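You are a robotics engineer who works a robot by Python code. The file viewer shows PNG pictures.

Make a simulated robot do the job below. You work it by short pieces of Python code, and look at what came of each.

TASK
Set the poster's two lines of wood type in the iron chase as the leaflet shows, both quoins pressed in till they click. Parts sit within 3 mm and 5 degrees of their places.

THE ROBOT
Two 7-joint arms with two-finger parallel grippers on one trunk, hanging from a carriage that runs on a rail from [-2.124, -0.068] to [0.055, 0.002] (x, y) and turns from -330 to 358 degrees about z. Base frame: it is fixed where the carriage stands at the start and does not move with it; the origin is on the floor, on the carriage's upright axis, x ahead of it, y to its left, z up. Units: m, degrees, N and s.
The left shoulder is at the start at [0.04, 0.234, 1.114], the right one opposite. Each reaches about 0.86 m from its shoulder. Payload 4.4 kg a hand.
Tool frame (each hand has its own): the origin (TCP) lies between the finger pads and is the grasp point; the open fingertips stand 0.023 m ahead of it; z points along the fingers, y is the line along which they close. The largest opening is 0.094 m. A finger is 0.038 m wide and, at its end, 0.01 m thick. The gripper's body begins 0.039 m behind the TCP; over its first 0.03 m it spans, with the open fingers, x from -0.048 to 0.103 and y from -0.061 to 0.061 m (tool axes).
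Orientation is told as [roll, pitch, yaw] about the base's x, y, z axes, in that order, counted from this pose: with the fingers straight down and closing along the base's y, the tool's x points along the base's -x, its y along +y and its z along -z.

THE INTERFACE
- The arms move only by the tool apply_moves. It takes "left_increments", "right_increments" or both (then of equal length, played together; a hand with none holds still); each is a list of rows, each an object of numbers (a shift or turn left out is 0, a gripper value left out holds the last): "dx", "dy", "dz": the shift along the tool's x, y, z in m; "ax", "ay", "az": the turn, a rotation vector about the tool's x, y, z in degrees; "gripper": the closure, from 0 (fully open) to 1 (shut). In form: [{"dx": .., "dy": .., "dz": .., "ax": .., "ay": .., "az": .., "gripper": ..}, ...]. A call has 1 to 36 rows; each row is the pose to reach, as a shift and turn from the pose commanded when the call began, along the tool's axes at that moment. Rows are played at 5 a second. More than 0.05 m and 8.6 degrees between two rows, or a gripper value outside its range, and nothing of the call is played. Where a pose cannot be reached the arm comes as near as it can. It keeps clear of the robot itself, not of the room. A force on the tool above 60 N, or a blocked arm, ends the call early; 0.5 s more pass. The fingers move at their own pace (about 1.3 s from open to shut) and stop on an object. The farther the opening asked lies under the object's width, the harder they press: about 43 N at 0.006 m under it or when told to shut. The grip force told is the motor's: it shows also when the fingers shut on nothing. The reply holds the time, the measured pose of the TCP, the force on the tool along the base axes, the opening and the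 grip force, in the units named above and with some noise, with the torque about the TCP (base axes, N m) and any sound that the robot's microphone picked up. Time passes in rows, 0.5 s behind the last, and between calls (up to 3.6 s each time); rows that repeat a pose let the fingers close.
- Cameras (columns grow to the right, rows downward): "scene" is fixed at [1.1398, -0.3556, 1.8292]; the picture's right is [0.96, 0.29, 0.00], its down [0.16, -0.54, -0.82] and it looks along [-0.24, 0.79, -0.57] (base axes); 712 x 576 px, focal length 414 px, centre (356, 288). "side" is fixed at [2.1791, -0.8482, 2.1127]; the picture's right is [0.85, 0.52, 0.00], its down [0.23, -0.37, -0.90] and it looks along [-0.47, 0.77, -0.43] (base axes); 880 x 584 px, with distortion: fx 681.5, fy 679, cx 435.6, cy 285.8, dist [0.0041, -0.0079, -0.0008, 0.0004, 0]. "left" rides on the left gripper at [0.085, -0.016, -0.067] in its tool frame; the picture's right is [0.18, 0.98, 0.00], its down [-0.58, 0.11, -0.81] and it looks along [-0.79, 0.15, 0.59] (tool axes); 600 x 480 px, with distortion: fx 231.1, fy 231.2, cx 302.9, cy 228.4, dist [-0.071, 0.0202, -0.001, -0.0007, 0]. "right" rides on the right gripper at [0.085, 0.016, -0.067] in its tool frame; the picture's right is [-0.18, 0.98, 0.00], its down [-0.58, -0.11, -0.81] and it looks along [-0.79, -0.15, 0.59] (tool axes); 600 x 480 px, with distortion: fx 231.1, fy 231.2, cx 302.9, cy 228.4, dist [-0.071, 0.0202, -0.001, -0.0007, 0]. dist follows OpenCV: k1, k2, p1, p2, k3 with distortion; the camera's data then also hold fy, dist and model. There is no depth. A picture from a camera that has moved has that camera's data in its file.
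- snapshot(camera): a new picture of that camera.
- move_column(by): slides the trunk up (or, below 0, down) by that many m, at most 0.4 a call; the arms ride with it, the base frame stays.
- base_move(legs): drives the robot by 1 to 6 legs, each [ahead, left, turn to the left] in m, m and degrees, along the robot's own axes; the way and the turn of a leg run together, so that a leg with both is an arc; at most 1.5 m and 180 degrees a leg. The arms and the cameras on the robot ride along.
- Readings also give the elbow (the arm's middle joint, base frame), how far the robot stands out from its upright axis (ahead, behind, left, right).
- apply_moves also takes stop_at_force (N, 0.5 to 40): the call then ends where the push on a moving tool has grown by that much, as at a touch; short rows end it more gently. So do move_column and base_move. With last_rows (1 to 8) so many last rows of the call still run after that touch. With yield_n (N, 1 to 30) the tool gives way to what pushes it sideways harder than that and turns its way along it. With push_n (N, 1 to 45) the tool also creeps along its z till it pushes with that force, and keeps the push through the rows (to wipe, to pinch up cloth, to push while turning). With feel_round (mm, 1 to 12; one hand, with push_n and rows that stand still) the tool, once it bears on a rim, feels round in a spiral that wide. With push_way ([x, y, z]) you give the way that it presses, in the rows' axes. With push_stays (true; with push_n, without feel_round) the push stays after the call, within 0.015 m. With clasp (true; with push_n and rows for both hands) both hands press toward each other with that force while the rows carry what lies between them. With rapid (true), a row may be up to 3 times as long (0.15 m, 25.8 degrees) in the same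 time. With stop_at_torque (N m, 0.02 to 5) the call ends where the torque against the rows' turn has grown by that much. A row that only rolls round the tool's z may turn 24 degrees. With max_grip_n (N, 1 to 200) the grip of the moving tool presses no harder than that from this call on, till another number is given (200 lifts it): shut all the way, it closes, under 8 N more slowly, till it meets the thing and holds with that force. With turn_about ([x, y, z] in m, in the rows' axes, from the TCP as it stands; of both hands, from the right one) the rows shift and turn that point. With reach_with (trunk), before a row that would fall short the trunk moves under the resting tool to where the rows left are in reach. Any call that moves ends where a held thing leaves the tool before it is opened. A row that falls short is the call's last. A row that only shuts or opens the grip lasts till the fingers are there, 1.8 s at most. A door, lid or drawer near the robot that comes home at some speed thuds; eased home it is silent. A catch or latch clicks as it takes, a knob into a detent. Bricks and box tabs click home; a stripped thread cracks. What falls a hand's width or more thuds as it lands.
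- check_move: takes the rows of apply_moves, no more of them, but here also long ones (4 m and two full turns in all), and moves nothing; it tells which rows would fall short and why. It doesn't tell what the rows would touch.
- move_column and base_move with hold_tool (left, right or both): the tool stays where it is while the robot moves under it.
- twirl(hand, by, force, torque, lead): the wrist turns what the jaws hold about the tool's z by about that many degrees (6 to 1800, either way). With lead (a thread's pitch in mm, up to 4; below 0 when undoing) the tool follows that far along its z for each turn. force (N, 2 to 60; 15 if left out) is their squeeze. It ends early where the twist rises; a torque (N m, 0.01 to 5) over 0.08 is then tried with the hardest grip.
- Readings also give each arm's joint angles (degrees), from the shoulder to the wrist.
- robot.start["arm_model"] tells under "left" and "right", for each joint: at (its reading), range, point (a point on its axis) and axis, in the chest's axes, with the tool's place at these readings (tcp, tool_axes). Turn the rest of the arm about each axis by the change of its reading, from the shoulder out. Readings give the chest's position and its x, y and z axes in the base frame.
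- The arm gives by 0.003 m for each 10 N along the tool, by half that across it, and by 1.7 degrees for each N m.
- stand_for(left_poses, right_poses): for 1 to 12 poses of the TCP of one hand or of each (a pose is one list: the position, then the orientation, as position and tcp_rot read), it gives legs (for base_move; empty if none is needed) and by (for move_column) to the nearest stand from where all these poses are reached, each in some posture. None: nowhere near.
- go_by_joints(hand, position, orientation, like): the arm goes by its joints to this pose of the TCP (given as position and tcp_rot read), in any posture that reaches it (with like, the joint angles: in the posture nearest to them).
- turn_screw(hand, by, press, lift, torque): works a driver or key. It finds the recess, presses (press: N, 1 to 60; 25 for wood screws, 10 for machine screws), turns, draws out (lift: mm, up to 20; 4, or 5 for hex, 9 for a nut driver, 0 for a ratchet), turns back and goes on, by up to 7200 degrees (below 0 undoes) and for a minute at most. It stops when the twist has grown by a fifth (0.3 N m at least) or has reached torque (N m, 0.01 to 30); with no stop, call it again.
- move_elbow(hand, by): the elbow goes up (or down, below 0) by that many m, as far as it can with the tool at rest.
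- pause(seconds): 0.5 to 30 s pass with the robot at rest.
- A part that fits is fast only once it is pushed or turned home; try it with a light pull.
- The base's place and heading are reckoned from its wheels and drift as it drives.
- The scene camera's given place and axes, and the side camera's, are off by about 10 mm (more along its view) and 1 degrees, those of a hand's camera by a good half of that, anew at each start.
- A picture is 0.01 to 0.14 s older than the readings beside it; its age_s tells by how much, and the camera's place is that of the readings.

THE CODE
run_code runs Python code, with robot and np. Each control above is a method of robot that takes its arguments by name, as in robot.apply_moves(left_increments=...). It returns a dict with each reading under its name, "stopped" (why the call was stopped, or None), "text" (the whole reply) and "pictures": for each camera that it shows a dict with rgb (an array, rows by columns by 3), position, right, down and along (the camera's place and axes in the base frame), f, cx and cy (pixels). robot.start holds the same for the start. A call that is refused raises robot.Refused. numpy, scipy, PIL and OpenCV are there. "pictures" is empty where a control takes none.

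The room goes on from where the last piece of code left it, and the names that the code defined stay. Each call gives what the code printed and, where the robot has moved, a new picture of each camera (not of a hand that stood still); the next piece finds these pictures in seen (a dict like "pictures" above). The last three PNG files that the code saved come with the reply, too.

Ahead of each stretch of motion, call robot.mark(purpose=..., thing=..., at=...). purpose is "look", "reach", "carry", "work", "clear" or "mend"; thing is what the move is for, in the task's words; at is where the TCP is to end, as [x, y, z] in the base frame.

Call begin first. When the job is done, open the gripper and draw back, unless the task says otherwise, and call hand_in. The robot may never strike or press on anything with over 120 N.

Request:
begin()

```text
The code runs in /workdir/runs/start0.
t: 0.0
left_position: [0.3254, 0.4238, 1.0456]
left_tcp_rot: [0.1, 0.0, 0.0]
left_contact_force: [0.8, -0.2, 0.0]
left_wrist_torque: [0.0, 0.01, -0.01]
left_gripper_width: 0.0941
left_finger_force: 0.2
left_joint angles: [20.8, 85.2, 0.5, 130.2, 100.6, -109.2, 42.9]
left_elbow: [0.0824, 0.6069, 1.0975]
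right_position: [0.4416, 0.0752, 1.1039]
right_tcp_rot: [0.1, 0.1, 0.1]
right_contact_force: [0.6, -0.8, -0.8]
right_wrist_torque: [0.03, 0.01, 0.0]
right_gripper_width: 0.0941
right_finger_force: 0.1
right_joint angles: [90.0, 2.0, -64.8, 92.5, 91.2, -115.2, 90.9]
right_elbow: [0.4132, -0.2198, 1.1293]
trunk travel left (down, up): [-0.251, 0.519]
robot x, y, heading: [-0.0015, -0.0003, 0.0]
stands out: [0.497, 0.094, 0.682, 0.304]
chest position: [-0.0002, -0.0009, 1.1143]
chest axes: [[1.0, 0.0, 0.0], [0.0, 1.0, 0.0], [0.0, 0.0, 1.0]]
at 0 s; pictures: scene, right, left, side
```

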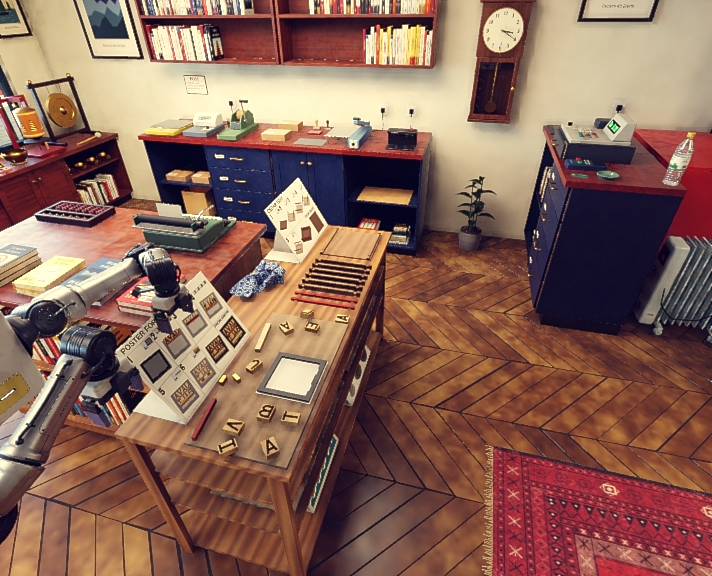

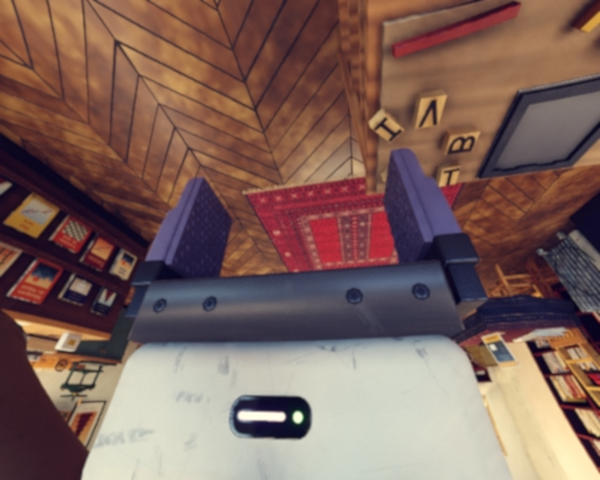

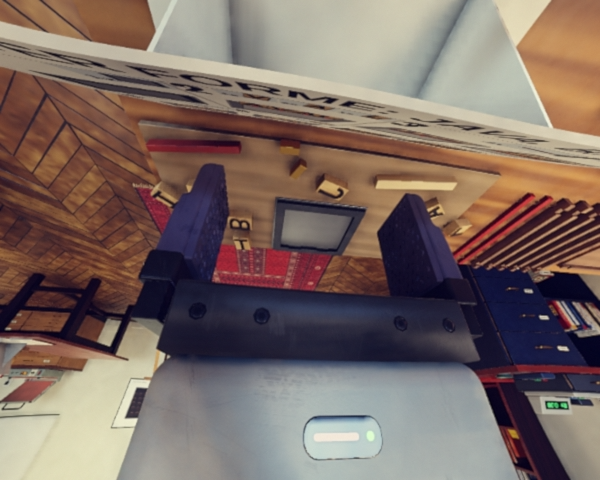

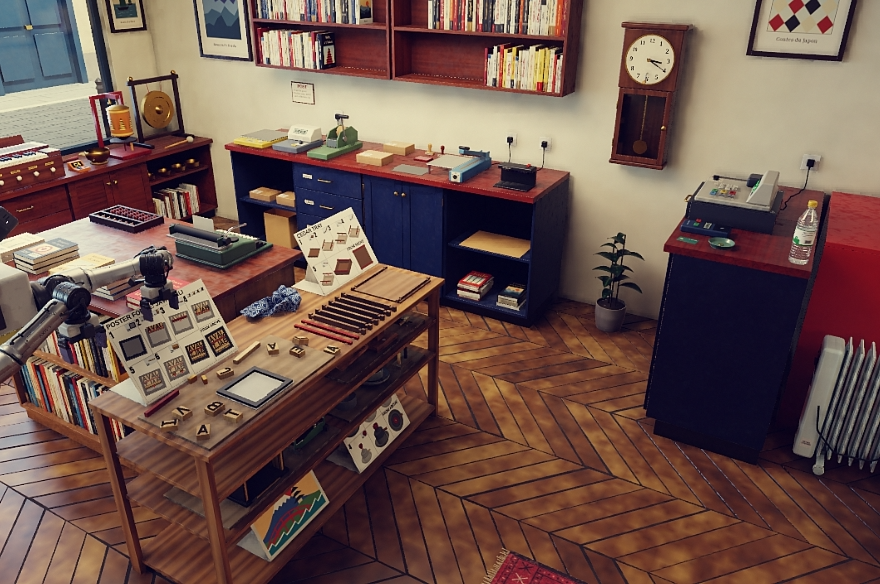

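```python
from PIL import Image
import cv2
print(robot.start.keys())
P=robot.start['pictures']
for k,v in P.items():
    print(k,{a:(b if a!='rgb' else b.shape) for a,b in v.items()})
def crop(p,box,s,name):
    rgb=p['rgb'] if isinstance(p,dict) else p
    im=Image.fromarray(np.clip(rgb,0,255).astype(np.uint8)).crop(box)
    im=im.resize((int(im.width*s),int(im.height*s)),Image.LANCZOS); im.save(name)
crop(P['scene'],(105,260,265,430),6,'a.png')
crop(P['side'],(95,270,250,415),7,'b.png')
crop(P['scene'],(180,295,365,480),6,'c.png')
print(robot.start['arm_model'])
```

```text
dict_keys(['stopped', 'text', 't', 'left_position', 'left_tcp_rot', 'left_contact_force', 'left_wrist_torque', 'left_gripper_width', 'left_finger_force', 'left_joint angles', 'left_elbow', 'right_position', 'right_tcp_rot', 'right_contact_force', 'right_wrist_torque', 'right_gripper_width', 'right_finger_force', 'right_joint angles', 'right_elbow', 'trunk travel left (down, up)', 'robot x, y, heading', 'stands out', 'chest position', 'chest axes', 'pictures', 'arm_model'])
scene {'position': array([ 1.1398, -0.3556,  1.8292]), 'right': array([0.9575, 0.2885, 0.    ]), 'down': array([ 0.1638, -0.5437, -0.8231]), 'along': array([-0.2375,  0.7881, -0.5678]), 'f': 413.5, 'cx': 356.0, 'cy': 288.0, 'age_s': 0.026, 'rgb': (576, 712, 3)}
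right {'position': array([0.358 , 0.0907, 1.1711]), 'right': array([1.841e-01, 9.829e-01, 5.000e-04]), 'down': array([ 0.58  , -0.1091,  0.8073]), 'along': array([ 0.7935, -0.1483, -0.5903]), 'f': 231.1, 'cx': 302.9, 'cy': 228.4, 'fy': 231.2, 'dist': array([-0.071 ,  0.0202, -0.001 , -0.0007,  0.    ]), 'model': 'radial', 'age_s': 0.038, 'rgb': (480, 600, 3)}
left {'position': array([0.2412, 0.4072, 1.1116]), 'right': array([-1.823e-01,  9.832e-01,  3.000e-04]), 'down': array([0.5817, 0.1075, 0.8063]), 'along': array([ 0.7927,  0.1471, -0.5916]), 'f': 231.1, 'cx': 302.9, 'cy': 228.4, 'fy': 231.2, 'dist': array([-0.071 ,  0.0202, -0.001 , -0.0007,  0.    ]), 'model': 'radial', 'age_s': 0.046, 'rgb': (480, 600, 3)}
side {'position': array([ 2.1791, -0.8482,  2.1127]), 'right': array([0.8545, 0.5195, 0.    ]), 'down': array([ 0.225 , -0.3701, -0.9013]), 'along': array([-0.4682,  0.7702, -0.4331]), 'f': 681.5, 'cx': 435.6, 'cy': 285.8, 'fy': 679.0, 'dist': array([ 0.0041, -0.0079, -0.0008,  0.0004,  0.    ]), 'model': 'radial', 'age_s': 0.05, 'rgb': (584, 880, 3)}
{'left': {'at': [20.84, 85.17, 0.47, 130.18, 100.65, -109.16, 42.88], 'range': [[-66.0, 170.0], [-23.0, 147.0], [-147.0, 147.0], [2.0, 144.0], [-164.0, 164.0], [-115.0, 115.0], [-172.0, 172.0]], 'point': [[0.04, 0.1614, 0.0], [0.04, 0.2343, 0.0], [0.0434, 0.3463, -0.0088], [0.0803, 0.6075, -0.0181], [0.172, 0.5645, 0.0216], [0.3253, 0.4223, 0.0942], [0.3253, 0.4223, 0.0392]], 'axis': [[0.0, -1.0, 0.0], [0.9346, 0.0, 0.3557], [-0.0299, -0.9965, 0.0787], [0.362, -0.0842, -0.9284], [-0.6925, 0.6424, -0.3283], [-0.6801, -0.7331, 0.0003], [0.0002, 0.0002, 1.0]], 'slides': [False, False, False, False, False, False, False], 'tcp': [0.3252, 0.4222, -0.0678], 'tool_axes': [[-1.0, -0.0005, 0.0002], [-0.0005, 1.0, -0.0002], [-0.0002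, -0.0002, -1.0]]}, 'right': {'at': [90.01, 1.97, -64.82, 92.55, 91.18, -115.17, 90.85], 'range': [[-66.0, 170.0], [-23.0, 147.0], [-147.0, 147.0], [2.0, 144.0], [-164.0, 164.0], [-115.0, 115.0], [-172.0, 172.0]], 'point': [[0.04, -0.1614, 0.0], [0.04, -0.2344, 0.0], [0.1523, -0.2382, 0.0], [0.4153, -0.2189, 0.0134], [0.4451, -0.1245, 0.0582], [0.4422, 0.0758, 0.1523], [0.4422, 0.0758, 0.0973]], 'axis': [[0.0, -1.0, 0.0], [0.0001, 0.0, -1.0], [0.9994, -0.0344, 0.0001], [-0.0147, -0.4253, 0.905], [-0.0134, 0.9051, 0.4251], [0.9999, 0.0146, 0.0004], [0.0004, -0.0002, -1.0]], 'slides': [False, False, False, False, False, False, False], 'tcp': [0.4422, 0.0758, -0.0097], 'tool_axes': [[-1.0, 0.0002, -0.0004], [0.0002, 1.0, -0.0002], [0.0004, -0.0002, -1.0]]}}
at 0 s; pictures: a.png, b.png, c.png
```

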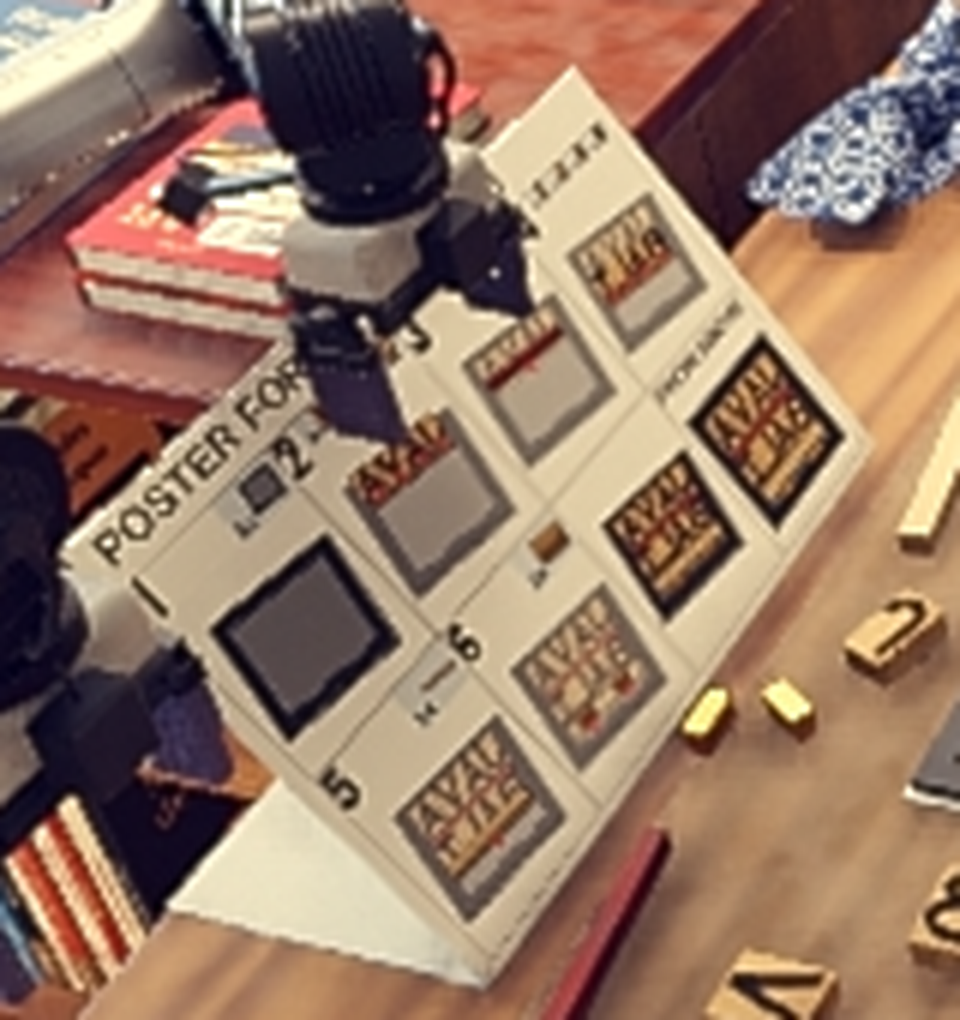

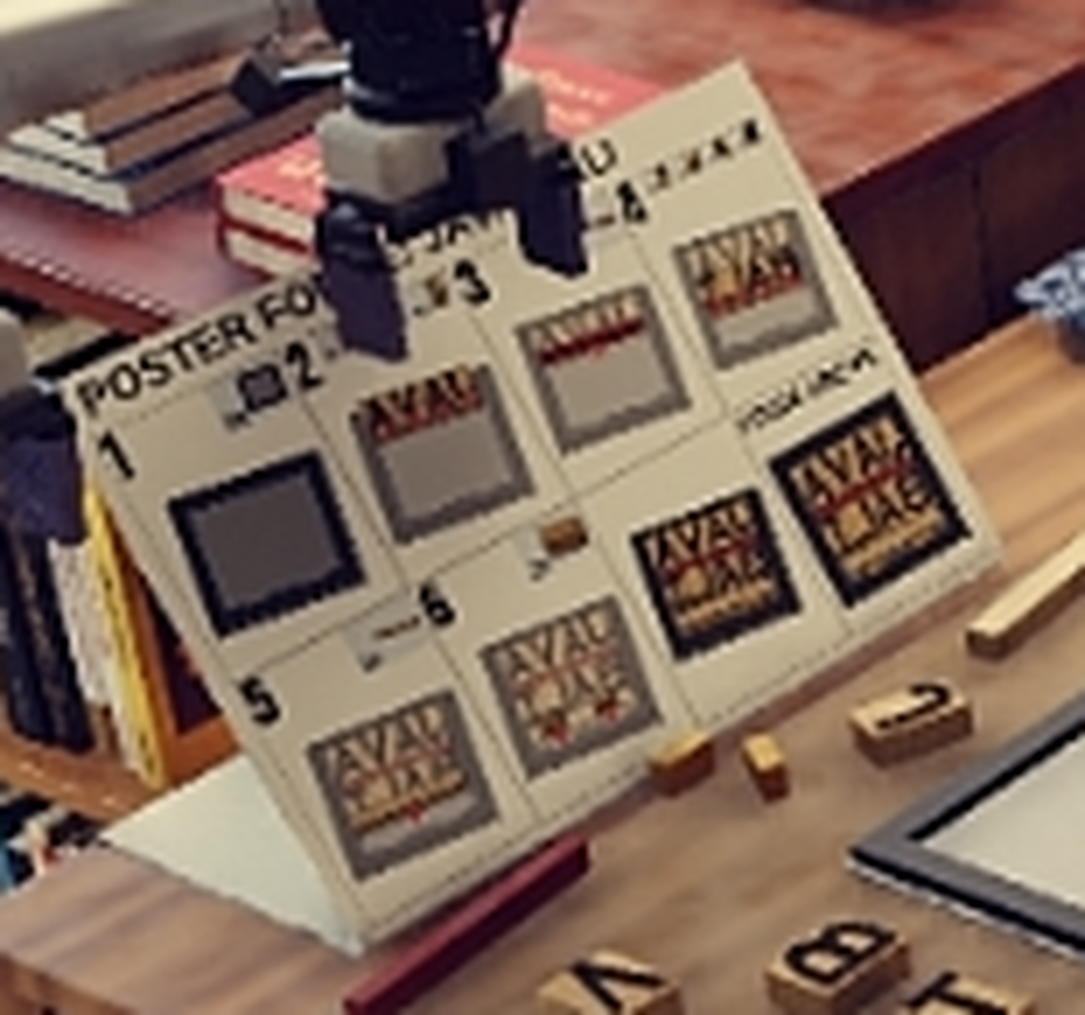

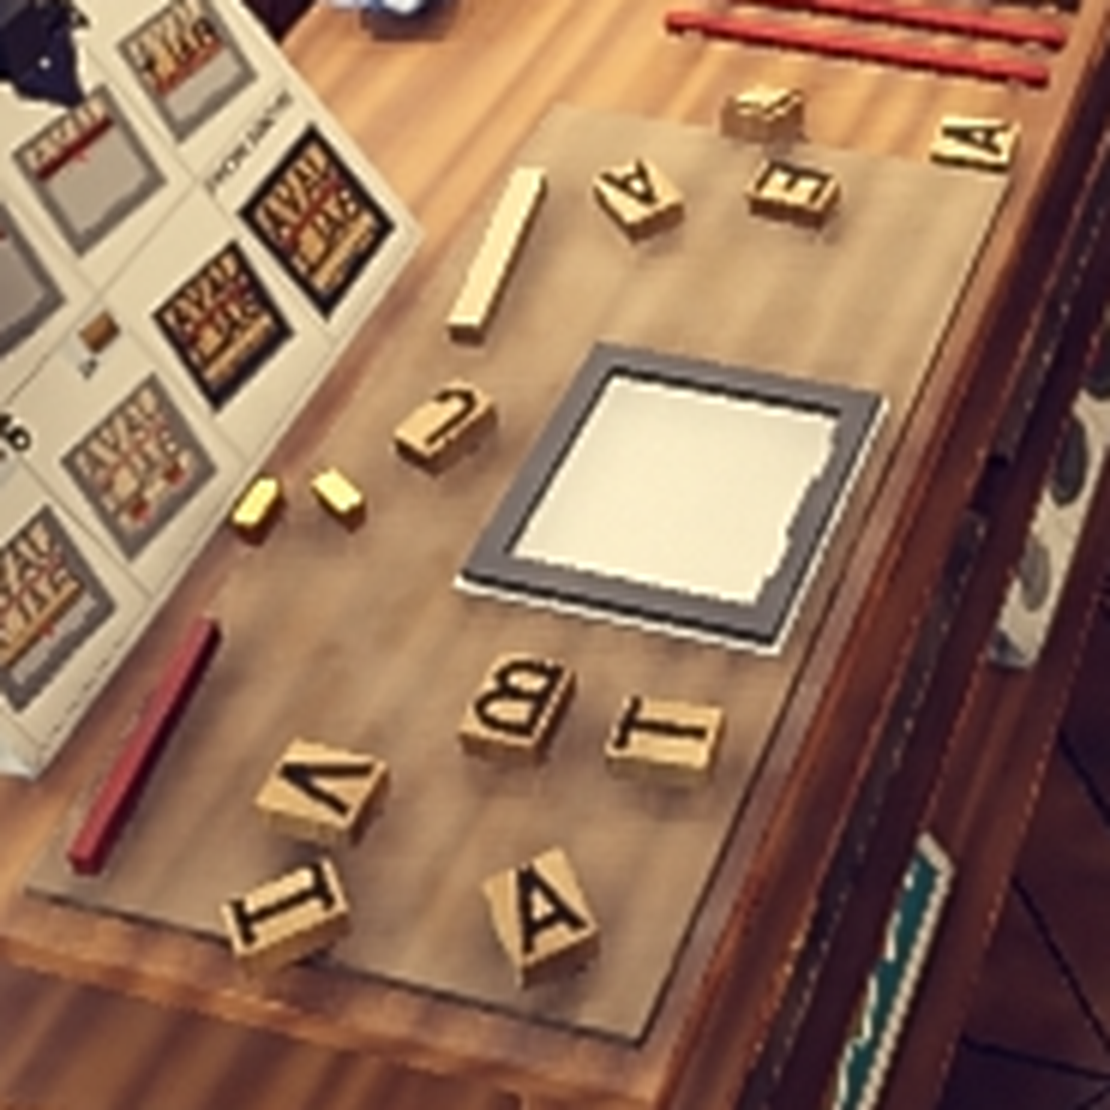

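```python
r=robot.snapshot(camera='scene')
print(r.keys()); print(r['text'])
def snap(cam,n=1):
    ps=[robot.snapshot(camera=cam)['pictures'][cam] for i in range(n)]
    p=dict(ps[-1]); p['rgb']=np.mean([q['rgb'].astype(np.float32) for q in ps],axis=0)
    for k in ('position','right','down','along'): p[k]=np.mean([q[k] for q in ps],axis=0)
    return p
S0=snap('scene',8); D0=snap('side',8); R0=snap('right',4); L0=snap('left',4)
print(robot.snapshot(camera='scene').get('t'))
def rect(p,pts,W,H,name):
    M=cv2.getPerspectiveTransform(np.float32(pts),np.float32([[0,0],[W,0],[W,H],[0,H]]))
    o=cv2.warpPerspective(p['rgb'].astype(np.float32),M,(W,H),flags=cv2.INTER_CUBIC)
    Image.fromarray(np.clip(o,0,255).astype(np.uint8)).save(name); return o
a=np.array([[62,548],[574,66],[876,441],[486,990]])/6+[105-.5,260-.5]
b=np.array([[58,380],[738,60],[1003,560],[364,955]])/7+[95-.5,270-.5]
rect(S0,a,1500,1000,'a.png'); rect(D0,b,1500,1000,'b.png')
crop(D0,(135,325,355,455),6,'c.png')
```

```text
dict_keys(['stopped', 'text', 'taken', 'pictures'])
taken
None
at 0 s; pictures: a.png, b.png, c.png
```

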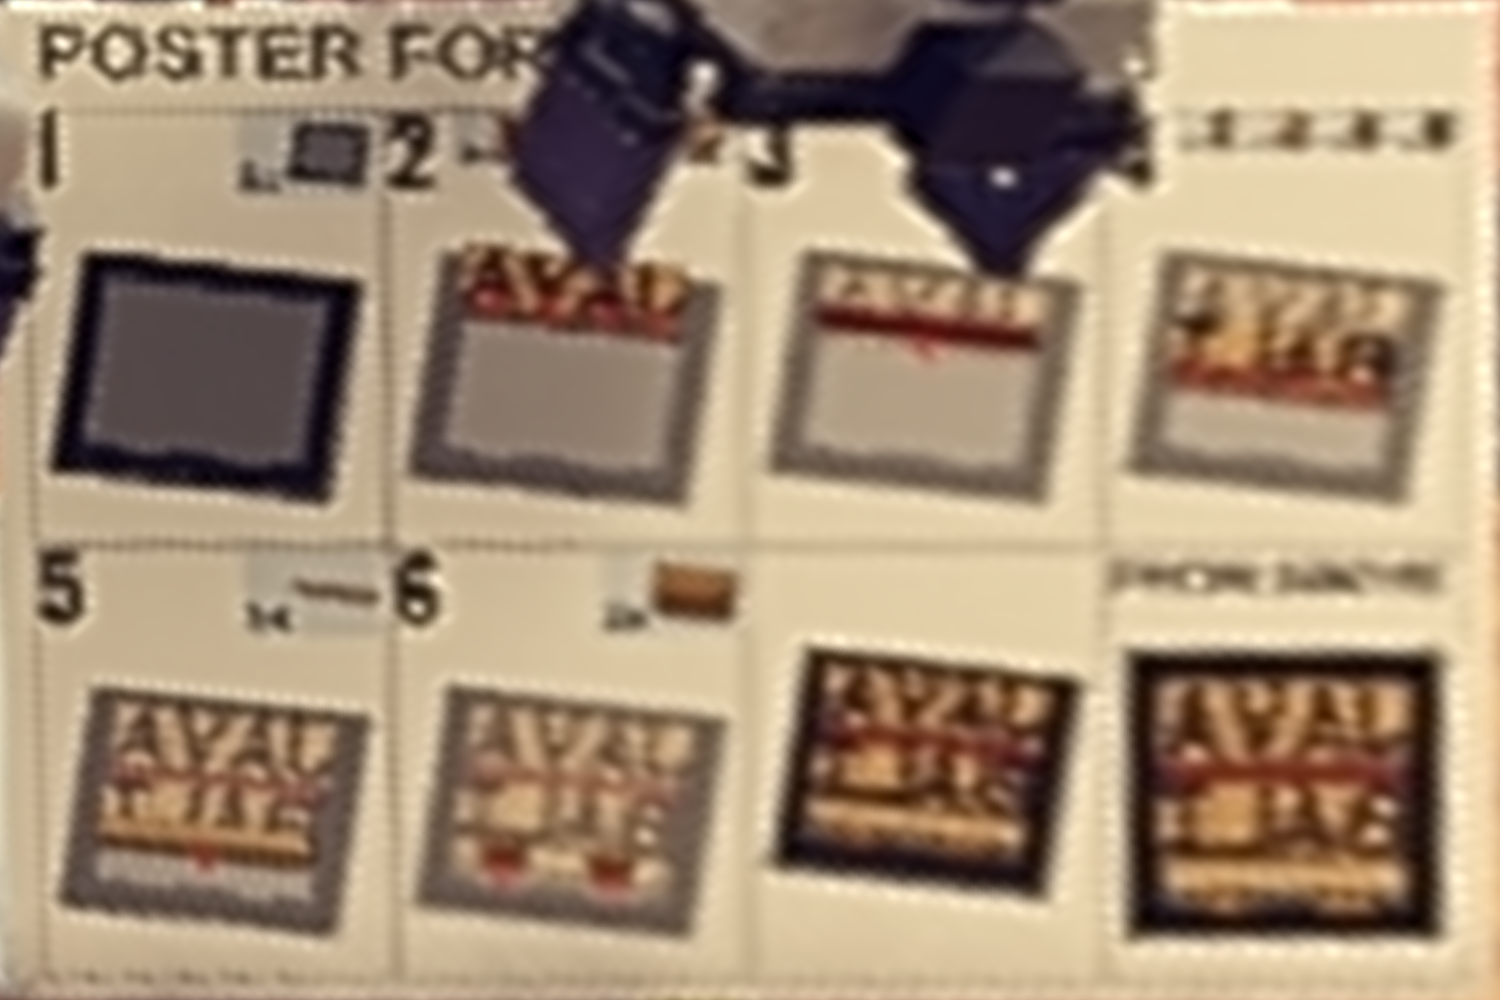

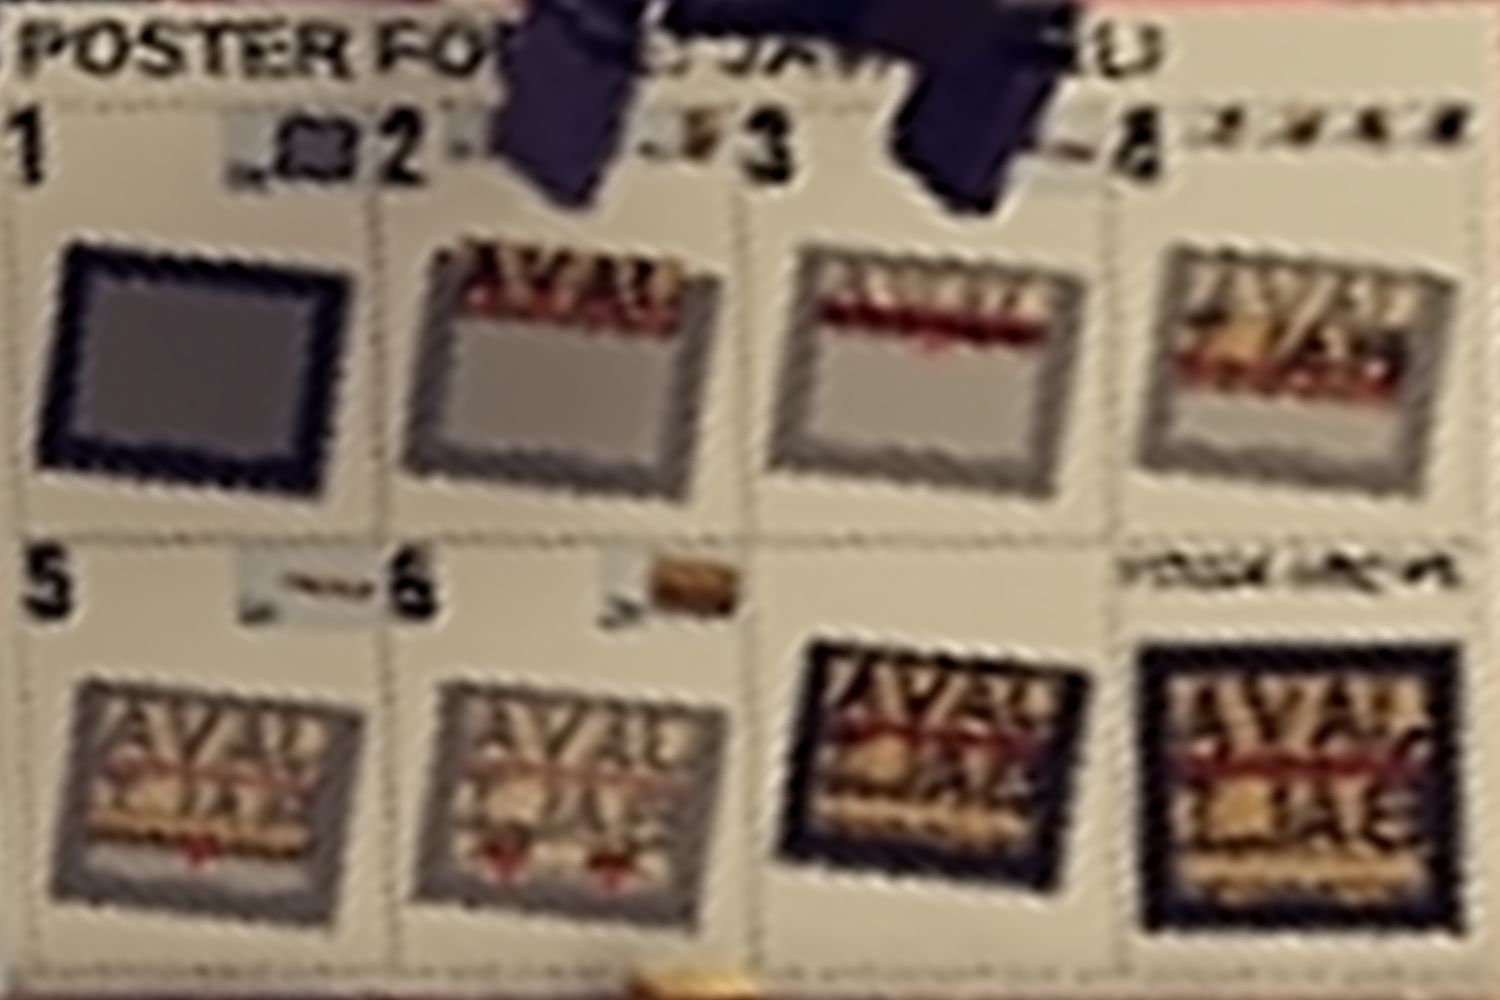

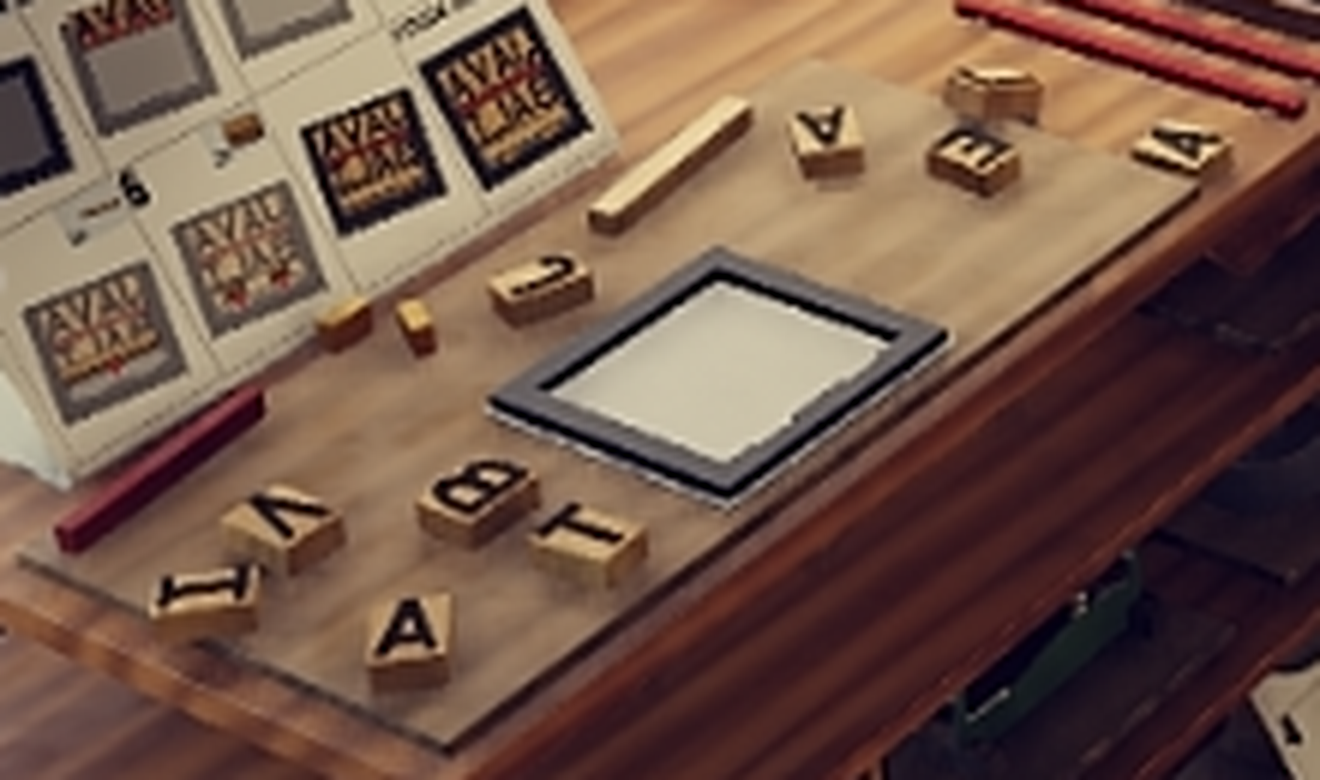

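```python
def Kof(p): return np.array([[p['f'],0,p['cx']],[0,p.get('fy',p['f']),p['cy']],[0,0,1.]])
def Dof(p): return np.array(p.get('dist',np.zeros(5)),float)
def Rof(p):
    R=np.array([p['right'],p['down'],p['along']],float)
    u,s,vt=np.linalg.svd(R); return u@vt
def proj(p,X):
    X=np.atleast_2d(np.array(X,float)); c=(X-p['position'])@Rof(p).T
    x=c[:,0]/c[:,2]; y=c[:,1]/c[:,2]; k1,k2,p1,p2,k3=Dof(p); r2=x*x+y*y
    g=1+k1*r2+k2*r2**2+k3*r2**3
    xd=x*g+2*p1*x*y+p2*(r2+2*x*x); yd=y*g+p1*(r2+2*y*y)+2*p2*x*y
    K=Kof(p); return np.stack([xd*K[0,0]+K[0,2],yd*K[1,1]+K[1,2]],1)
def ray(p,uv):
    uv=np.array(uv,float).reshape(-1,1,2)
    n=cv2.undistortPointsIter(uv,Kof(p),Dof(p),None,None,(3,50,1e-9)).reshape(-1,2)
    d=np.c_[n,np.ones(len(n))]@Rof(p); return d/np.linalg.norm(d,axis=1,keepdims=True)
def onz(p,uv,z):
    d=ray(p,uv); t=(z-p['position'][2])/d[:,2]; return p['position']+d*t[:,None]
def tri(obs):
    A=np.zeros((3,3));b=np.zeros(3)
    for p,uv in obs:
        d=ray(p,uv)[0]; M=np.eye(3)-np.outer(d,d); A+=M; b+=M@p['position']
    X=np.linalg.solve(A,b); return X,[np.round(proj(p,X)[0]-uv,1) for p,uv in obs]
np.set_printoptions(precision=4,suppress=True,linewidth=160)
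sc=lambda x,y:np.array([x/6+180-.5,y/6+295-.5]); sd=lambda x,y:np.array([x/6+135-.5,y/6+325-.5])
pairs={'chase --':((462,572),(490,397)),'chase -+':((598,343),(720,245)),'chase ++':((882,396),(947,329)),'chase +-':((773,636),(727,487)),
'mat --':((22,887),(15,557)),'mat +-':((640,1040),(450,745)),'mat -+':((560,102),(815,58)),'mat++':((1008,175),(1198,185))}
for k,(u,v) in pairs.items(): print(k,*tri([(S0,sc(*u)),(D0,sd(*v))]))
for i in range(4): print('leaf',*tri([(S0,a[i]),(D0,b[i])]))
crop(R0,(340,0,600,220),5,'a.png'); crop(L0,(120,100,520,280),4,'b.png')
crop(S0,(270,300,360,340),14,'c.png')
```

```text
chase -- [0.5849 0.3906 0.8284] [array([-1.9,  3.2]), array([ 2.5, -2.5])]
chase -+ [0.5798 0.5683 0.8293] [array([-1.2,  2.6]), array([ 1.7, -2.3])]
chase ++ [0.7516 0.5734 0.8287] [array([-1.3,  3.2]), array([ 1.9, -2.8])]
chase +- [0.7563 0.3978 0.8282] [array([-1.8,  3.5]), array([ 2.4, -2.8])]
mat -- [0.4661 0.1737 0.8096] [array([-3.3,  3.5]), array([ 3.5, -2.1])]
mat +- [0.7764 0.187  0.8082] [array([-2.5,  3.8]), array([ 3.1, -2.6])]
mat -+ [0.4501 0.7806 0.8156] [array([-0.9,  2.7]), array([ 1.5, -2.6])]
mat++ [0.757  0.7896 0.8161] [array([-1. ,  3.5]), array([ 1.7, -3.4])]
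leaf [0.2942 0.2277 1.0691] [array([-1.6,  1.5]), array([ 1.5, -1. ])]
leaf [0.2917 0.6226 1.0767] [array([-0.7,  2.3]), array([ 1., -2.])]
leaf [0.4288 0.6356 0.8161] [array([-1.5,  3.4]), array([ 2.1, -3. ])]
leaf [0.4331 0.2314 0.8048] [array([-2.5,  2.8]), array([ 2.8, -1.8])]
at 0 s; pictures: a.png, b.png, c.png
```

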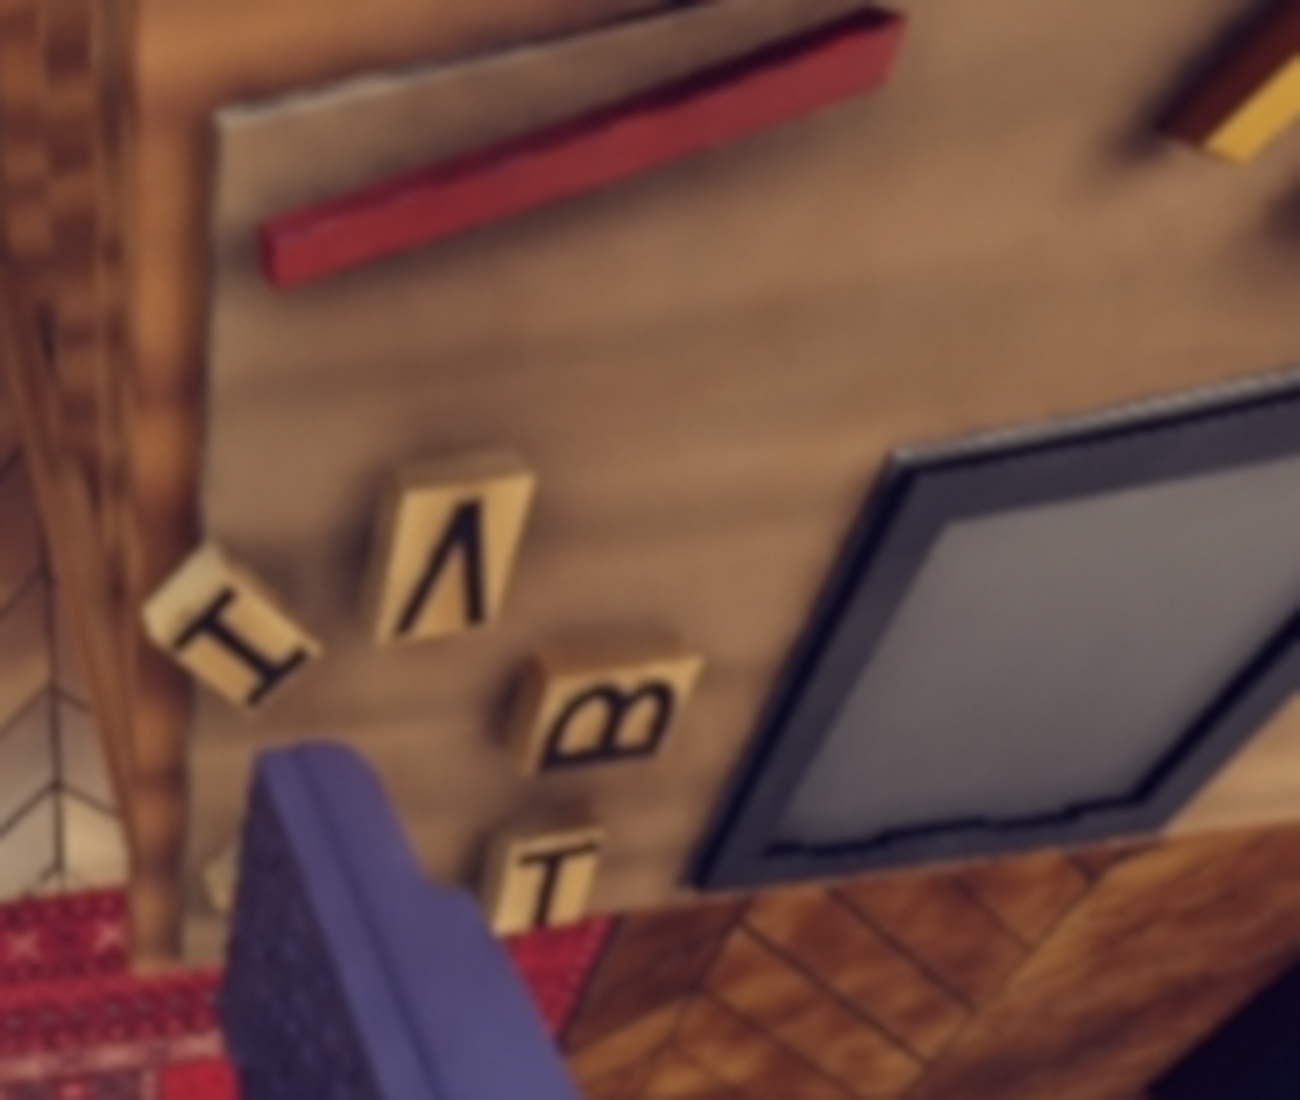

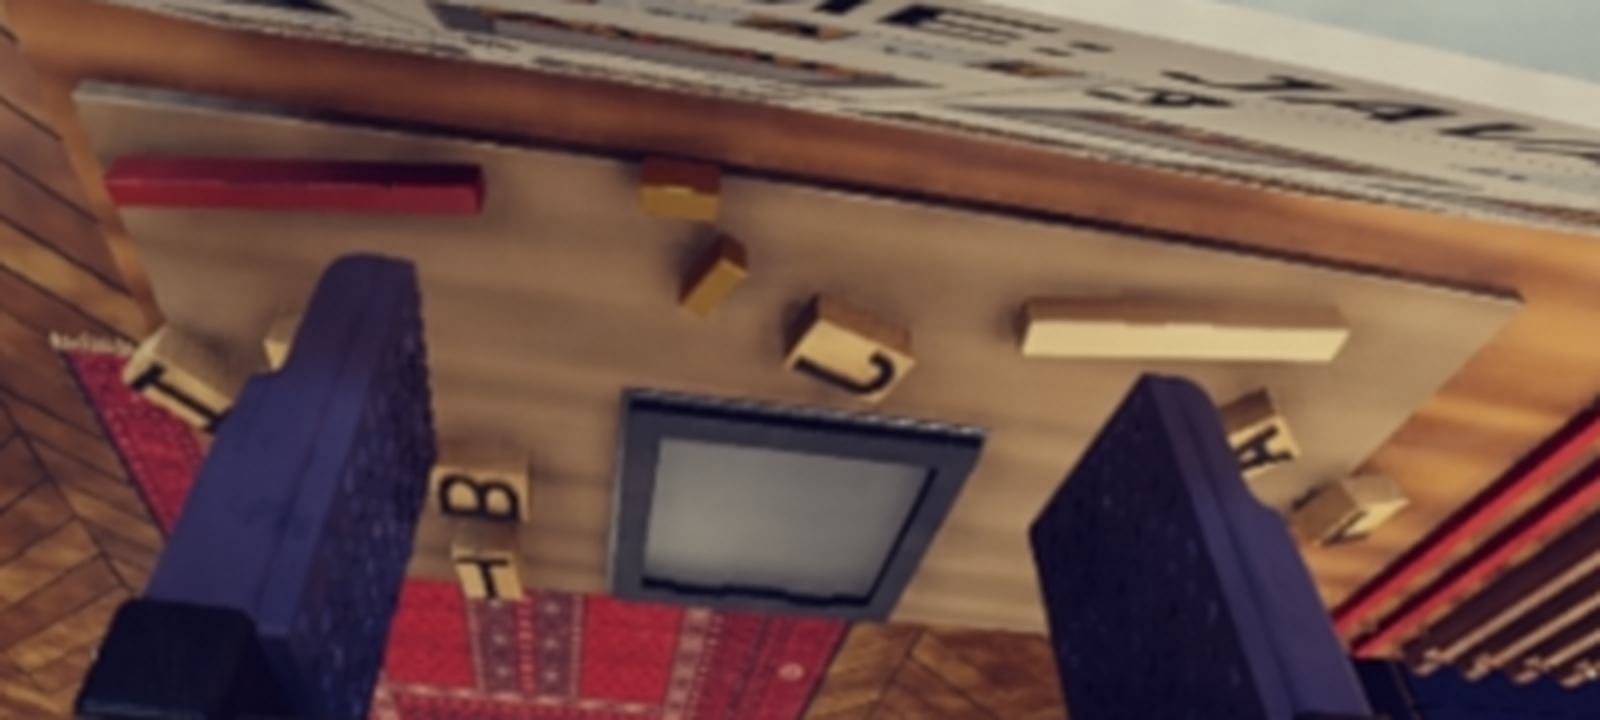

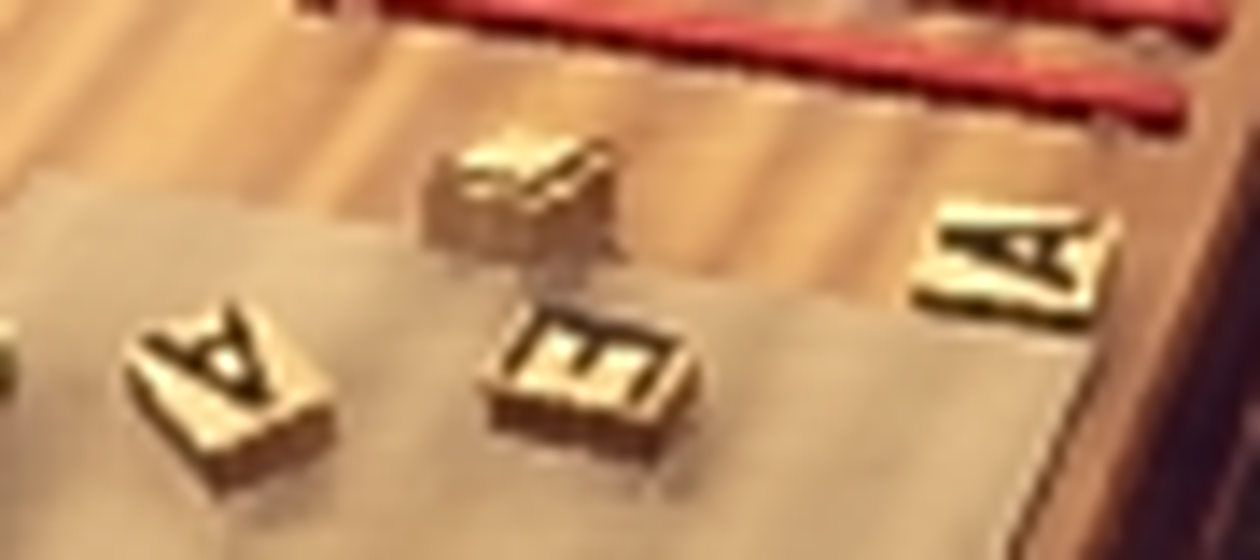

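```python
rr=lambda x,y:np.array([x/5+340-.5,y/5-.5]); ll=lambda x,y:np.array([x/4+120-.5,y/4+100-.5])
obs={'chase --':[(S0,sc(462,572)),(D0,sd(490,397)),(R0,rr(912,478)),(L0,ll(630,405))],
'chase -+':[(S0,sc(598,343)),(D0,sd(720,245)),(L0,ll(985,443))],
'chase ++':[(S0,sc(882,396)),(D0,sd(947,329)),(L0,ll(888,621)),(R0,rr(1168,832))],
'chase +-':[(S0,sc(773,636)),(D0,sd(727,487)),(L0,ll(614,595)),(R0,rr(708,888))],
'mat --':[(S0,sc(22,887)),(D0,sd(15,557)),(R0,rr(220,125)),(L0,ll(75,95))],
'mat -+':[(S0,sc(560,102)),(D0,sd(815,58)),(L0,ll(1523,303))],
'mat +-':[(S0,sc(640,1040)),(D0,sd(450,745)),(R0,rr(182,968))],
'mat ++':[(S0,sc(1008,175)),(D0,sd(1198,185))],
'B':[(S0,sc(518,697)),(D0,sd(480,490)),(R0,rr(612,715)),(L0,ll(480,495))],
'T':[(S0,sc(665,730)),(D0,sd(588,535)),(L0,ll(487,572))],
'I':[(S0,sc(285,908)),(D0,sd(205,590)),(R0,rr(238,640))],
'V':[(S0,sc(322,782)),(D0,sd(283,517)),(R0,rr(455,560))],
'J':[(S0,sc(445,420)),(D0,sd(541,280)),(L0,ll(850,362))],
'A1':[(S0,sc(540,907)),(D0,sd(411,630))],
'A2':[(S0,sc(638,192)),(D0,sd(826,130))],
'A3':[(S0,sc(976,137)),(D0,sd(1181,142))],
'E':[(S0,sc(794,184)),(D0,sd(973,152))],
'L':[(S0,sc(763,101)),(D0,sd(993,76)),(L0,ll(1365,520))],
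}
for k,o in obs.items(): print(k,*tri(o))
from scipy.optimize import least_squares
from scipy.spatial.transform import Rotation as Rot
def adj(p,v):
    q=dict(p); R=Rof(p)@Rot.from_rotvec(v[3:]).as_matrix().T
    q['position']=p['position']+v[:3]; q['right'],q['down'],q['along']=R; return q
cams=[S0,D0,R0,L0]; sig=[(.012,.017),(.012,.017),(.005,.009),(.005,.009)]
names=list(obs)
def res(x):
    cs=[adj(c,x[6*i:6*i+6]) for i,c in enumerate(cams)]; X=x[24:].reshape(-1,3); r=[]
    for i in range(4): r+=list(x[6*i:6*i+3]/sig[i][0])+list(x[6*i+3:6*i+6]/sig[i][1])
    for j,k in enumerate(names):
        for p,uv in obs[k]:
            i=[c is p for c in cams].index(True); r+=list((proj(cs[i],X[j])[0]-uv)/.6)
    for g in ([0,1,2,3],[4,5,6,7],[8,9,10,11,12,13,14,16]): r+=list((X[g,2]-X[g,2].mean())/.0005)
    return np.array(r)
x0=np.r_[np.zeros(24),np.concatenate([tri(obs[k])[0] for k in names])]
s=least_squares(res,x0); print(s.cost); print(s.x[:24].reshape(4,6))
for k,X in zip(names,s.x[24:].reshape(-1,3)): print(k,X)
S1,D1,R1,L1=[adj(c,s.x[6*i:6*i+6]) for i,c in enumerate(cams)]
def ortho(p,z,xr,yr,res_,name=None,grid=0.05):
    # picture as seen from +x side: columns = +y, rows = +x
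    xs=np.arange(xr[0],xr[1],res_); ys=np.arange(yr[0],yr[1],res_)
    Y,X=np.meshgrid(ys,xs); uv=proj(p,np.c_[X.ravel(),Y.ravel(),np.full(X.size,z)]).astype(np.float32)
    o=cv2.remap(p['rgb'].astype(np.float32),uv[:,0].reshape(X.shape),uv[:,1].reshape(X.shape),cv2.INTER_CUBIC)
    o=np.clip(o,0,255).astype(np.uint8)
    if grid:
        for x in np.arange(np.ceil(xr[0]/grid)*grid,xr[1],grid):
            i=int(round((x-xr[0])/res_)); cv2.putText(o,'%.3f'%x,(0,i),0,.45,(0,255,255),1)
            for y in np.arange(np.ceil(yr[0]/grid)*grid,yr[1],grid):
                j=int(round((y-yr[0])/res_)); cv2.drawMarker(o,(j,i),(0,255,255),0,7,1)
        for y in np.arange(np.ceil(yr[0]/grid)*grid,yr[1],grid):
            j=int(round((y-yr[0])/res_)); cv2.putText(o,'%.3f'%y,(j-20,12),0,.45,(0,255,255),1)
    if name: Image.fromarray(o).save(name)
    return o
zt=s.x[24:].reshape(-1,3)[8,2]
ortho(S1,zt,(.38,.82),(.1,.88),.0005,'a.png');ortho(D1,zt,(.38,.82),(.1,.88),.0005,'b.png');
```

```text
chase -- [0.5691 0.4087 0.806 ] [array([-2.7,  2.6]), array([ 4.2, -1. ]), array([ 7.7, -0.8]), array([-4.6, -1.4])]
chase -+ [0.5618 0.5907 0.8095] [array([-2.5,  1.4]), array([ 3.2, -1.8]), array([-2. , -0.5])]
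chase ++ [0.7391 0.5935 0.809 ] [array([-2.4,  2.5]), array([ 3.6, -1.8]), array([-3.2, -1.2]), array([6. , 0.3])]
chase +- [0.743  0.4158 0.8063] [array([-3. ,  2.8]), array([ 4.2, -1.2]), array([-3.2, -1.3]), array([4.5, 1.2])]
mat -- [0.4521 0.1866 0.79  ] [array([-3. ,  2.5]), array([ 5.2, -0.6]), array([5. , 0.8]), array([-9.1, -4.1])]
mat -+ [0.4349 0.7994 0.8014] [array([-1.9,  2. ]), array([ 2.3, -2.4]), array([-1.9, -0.2])]
mat +- [0.7671 0.1925 0.794 ] [array([-4.3,  4.1]), array([ 3. , -0.8]), array([2.4, 1.6])]
mat ++ [0.757  0.7896 0.8161] [array([-1. ,  3.5]), array([ 1.7, -3.4])]
B [0.64   0.3373 0.8143] [array([-2.7,  2.9]), array([ 4.1, -1.4]), array([5. , 1.3]), array([-4.1, -2.1])]
T [0.7178 0.3419 0.8154] [array([-2.8,  2.1]), array([ 4.5, -2.3]), array([-2.3, -0.8])]
I [0.5885 0.1955 0.8157] [array([-4.7,  3.2]), array([ 3.2, -0.4]), array([2.8, 2. ])]
V [0.5704 0.2609 0.816 ] [array([-4.1,  3.3]), array([ 3.1, -0.9]), array([2.6, 1.7])]
J [0.5107 0.5026 0.8175] [array([-2.4,  1.2]), array([ 3.9, -2.2]), array([-3.5, -1.9])]
A1 [0.7132 0.2222 0.83  ] [array([-2.4,  3.6]), array([ 2.9, -2.5])]
A2 [0.5522 0.6864 0.84  ] [array([-1. ,  2.6]), array([ 1.5, -2.4])]
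A3 [0.7308 0.8061 0.8292] [array([-0.9,  3.2]), array([ 1.5, -3.2])]
E [0.6406 0.7206 0.8372] [array([-1.1,  3.3]), array([ 1.7, -3.1])]
L [0.5726 0.8195 0.8194] [array([-2.3,  1.8]), array([ 2.7, -2.5]), array([-2.2, -0.5])]
13.301189664921578
[[-0.0015 -0.0026 -0.0057 -0.009   0.006  -0.0061]
 [ 0.0022 -0.0071 -0.0001  0.0061 -0.0054 -0.0045]
 [ 0.0029  0.0069  0.0007 -0.0037  0.0026  0.006 ]
 [-0.003  -0.0052  0.0003 -0.0078  0.0103 -0.0005]]
chase -- [0.5714 0.4095 0.799 ]
chase -+ [0.5643 0.5922 0.7989]
chase ++ [0.7417 0.5976 0.7992]
chase +- [0.7446 0.4171 0.799 ]
mat -- [0.4527 0.1872 0.7859]
mat -+ [0.435  0.8092 0.786 ]
mat +- [0.7695 0.1968 0.786 ]
mat ++ [0.7477 0.8174 0.786 ]
B [0.6413 0.3381 0.8081]
T [0.7205 0.3394 0.8079]
I [0.5904 0.1998 0.8079]
V [0.5721 0.2663 0.808 ]
J [0.5132 0.5038 0.8079]
A1 [0.705  0.2334 0.8079]
A2 [0.5357 0.7162 0.808 ]
A3 [0.7213 0.8341 0.7997]
E [0.6287 0.7475 0.808 ]
L [0.5749 0.8273 0.8059]
at 0 s; pictures: a.png, b.png
```

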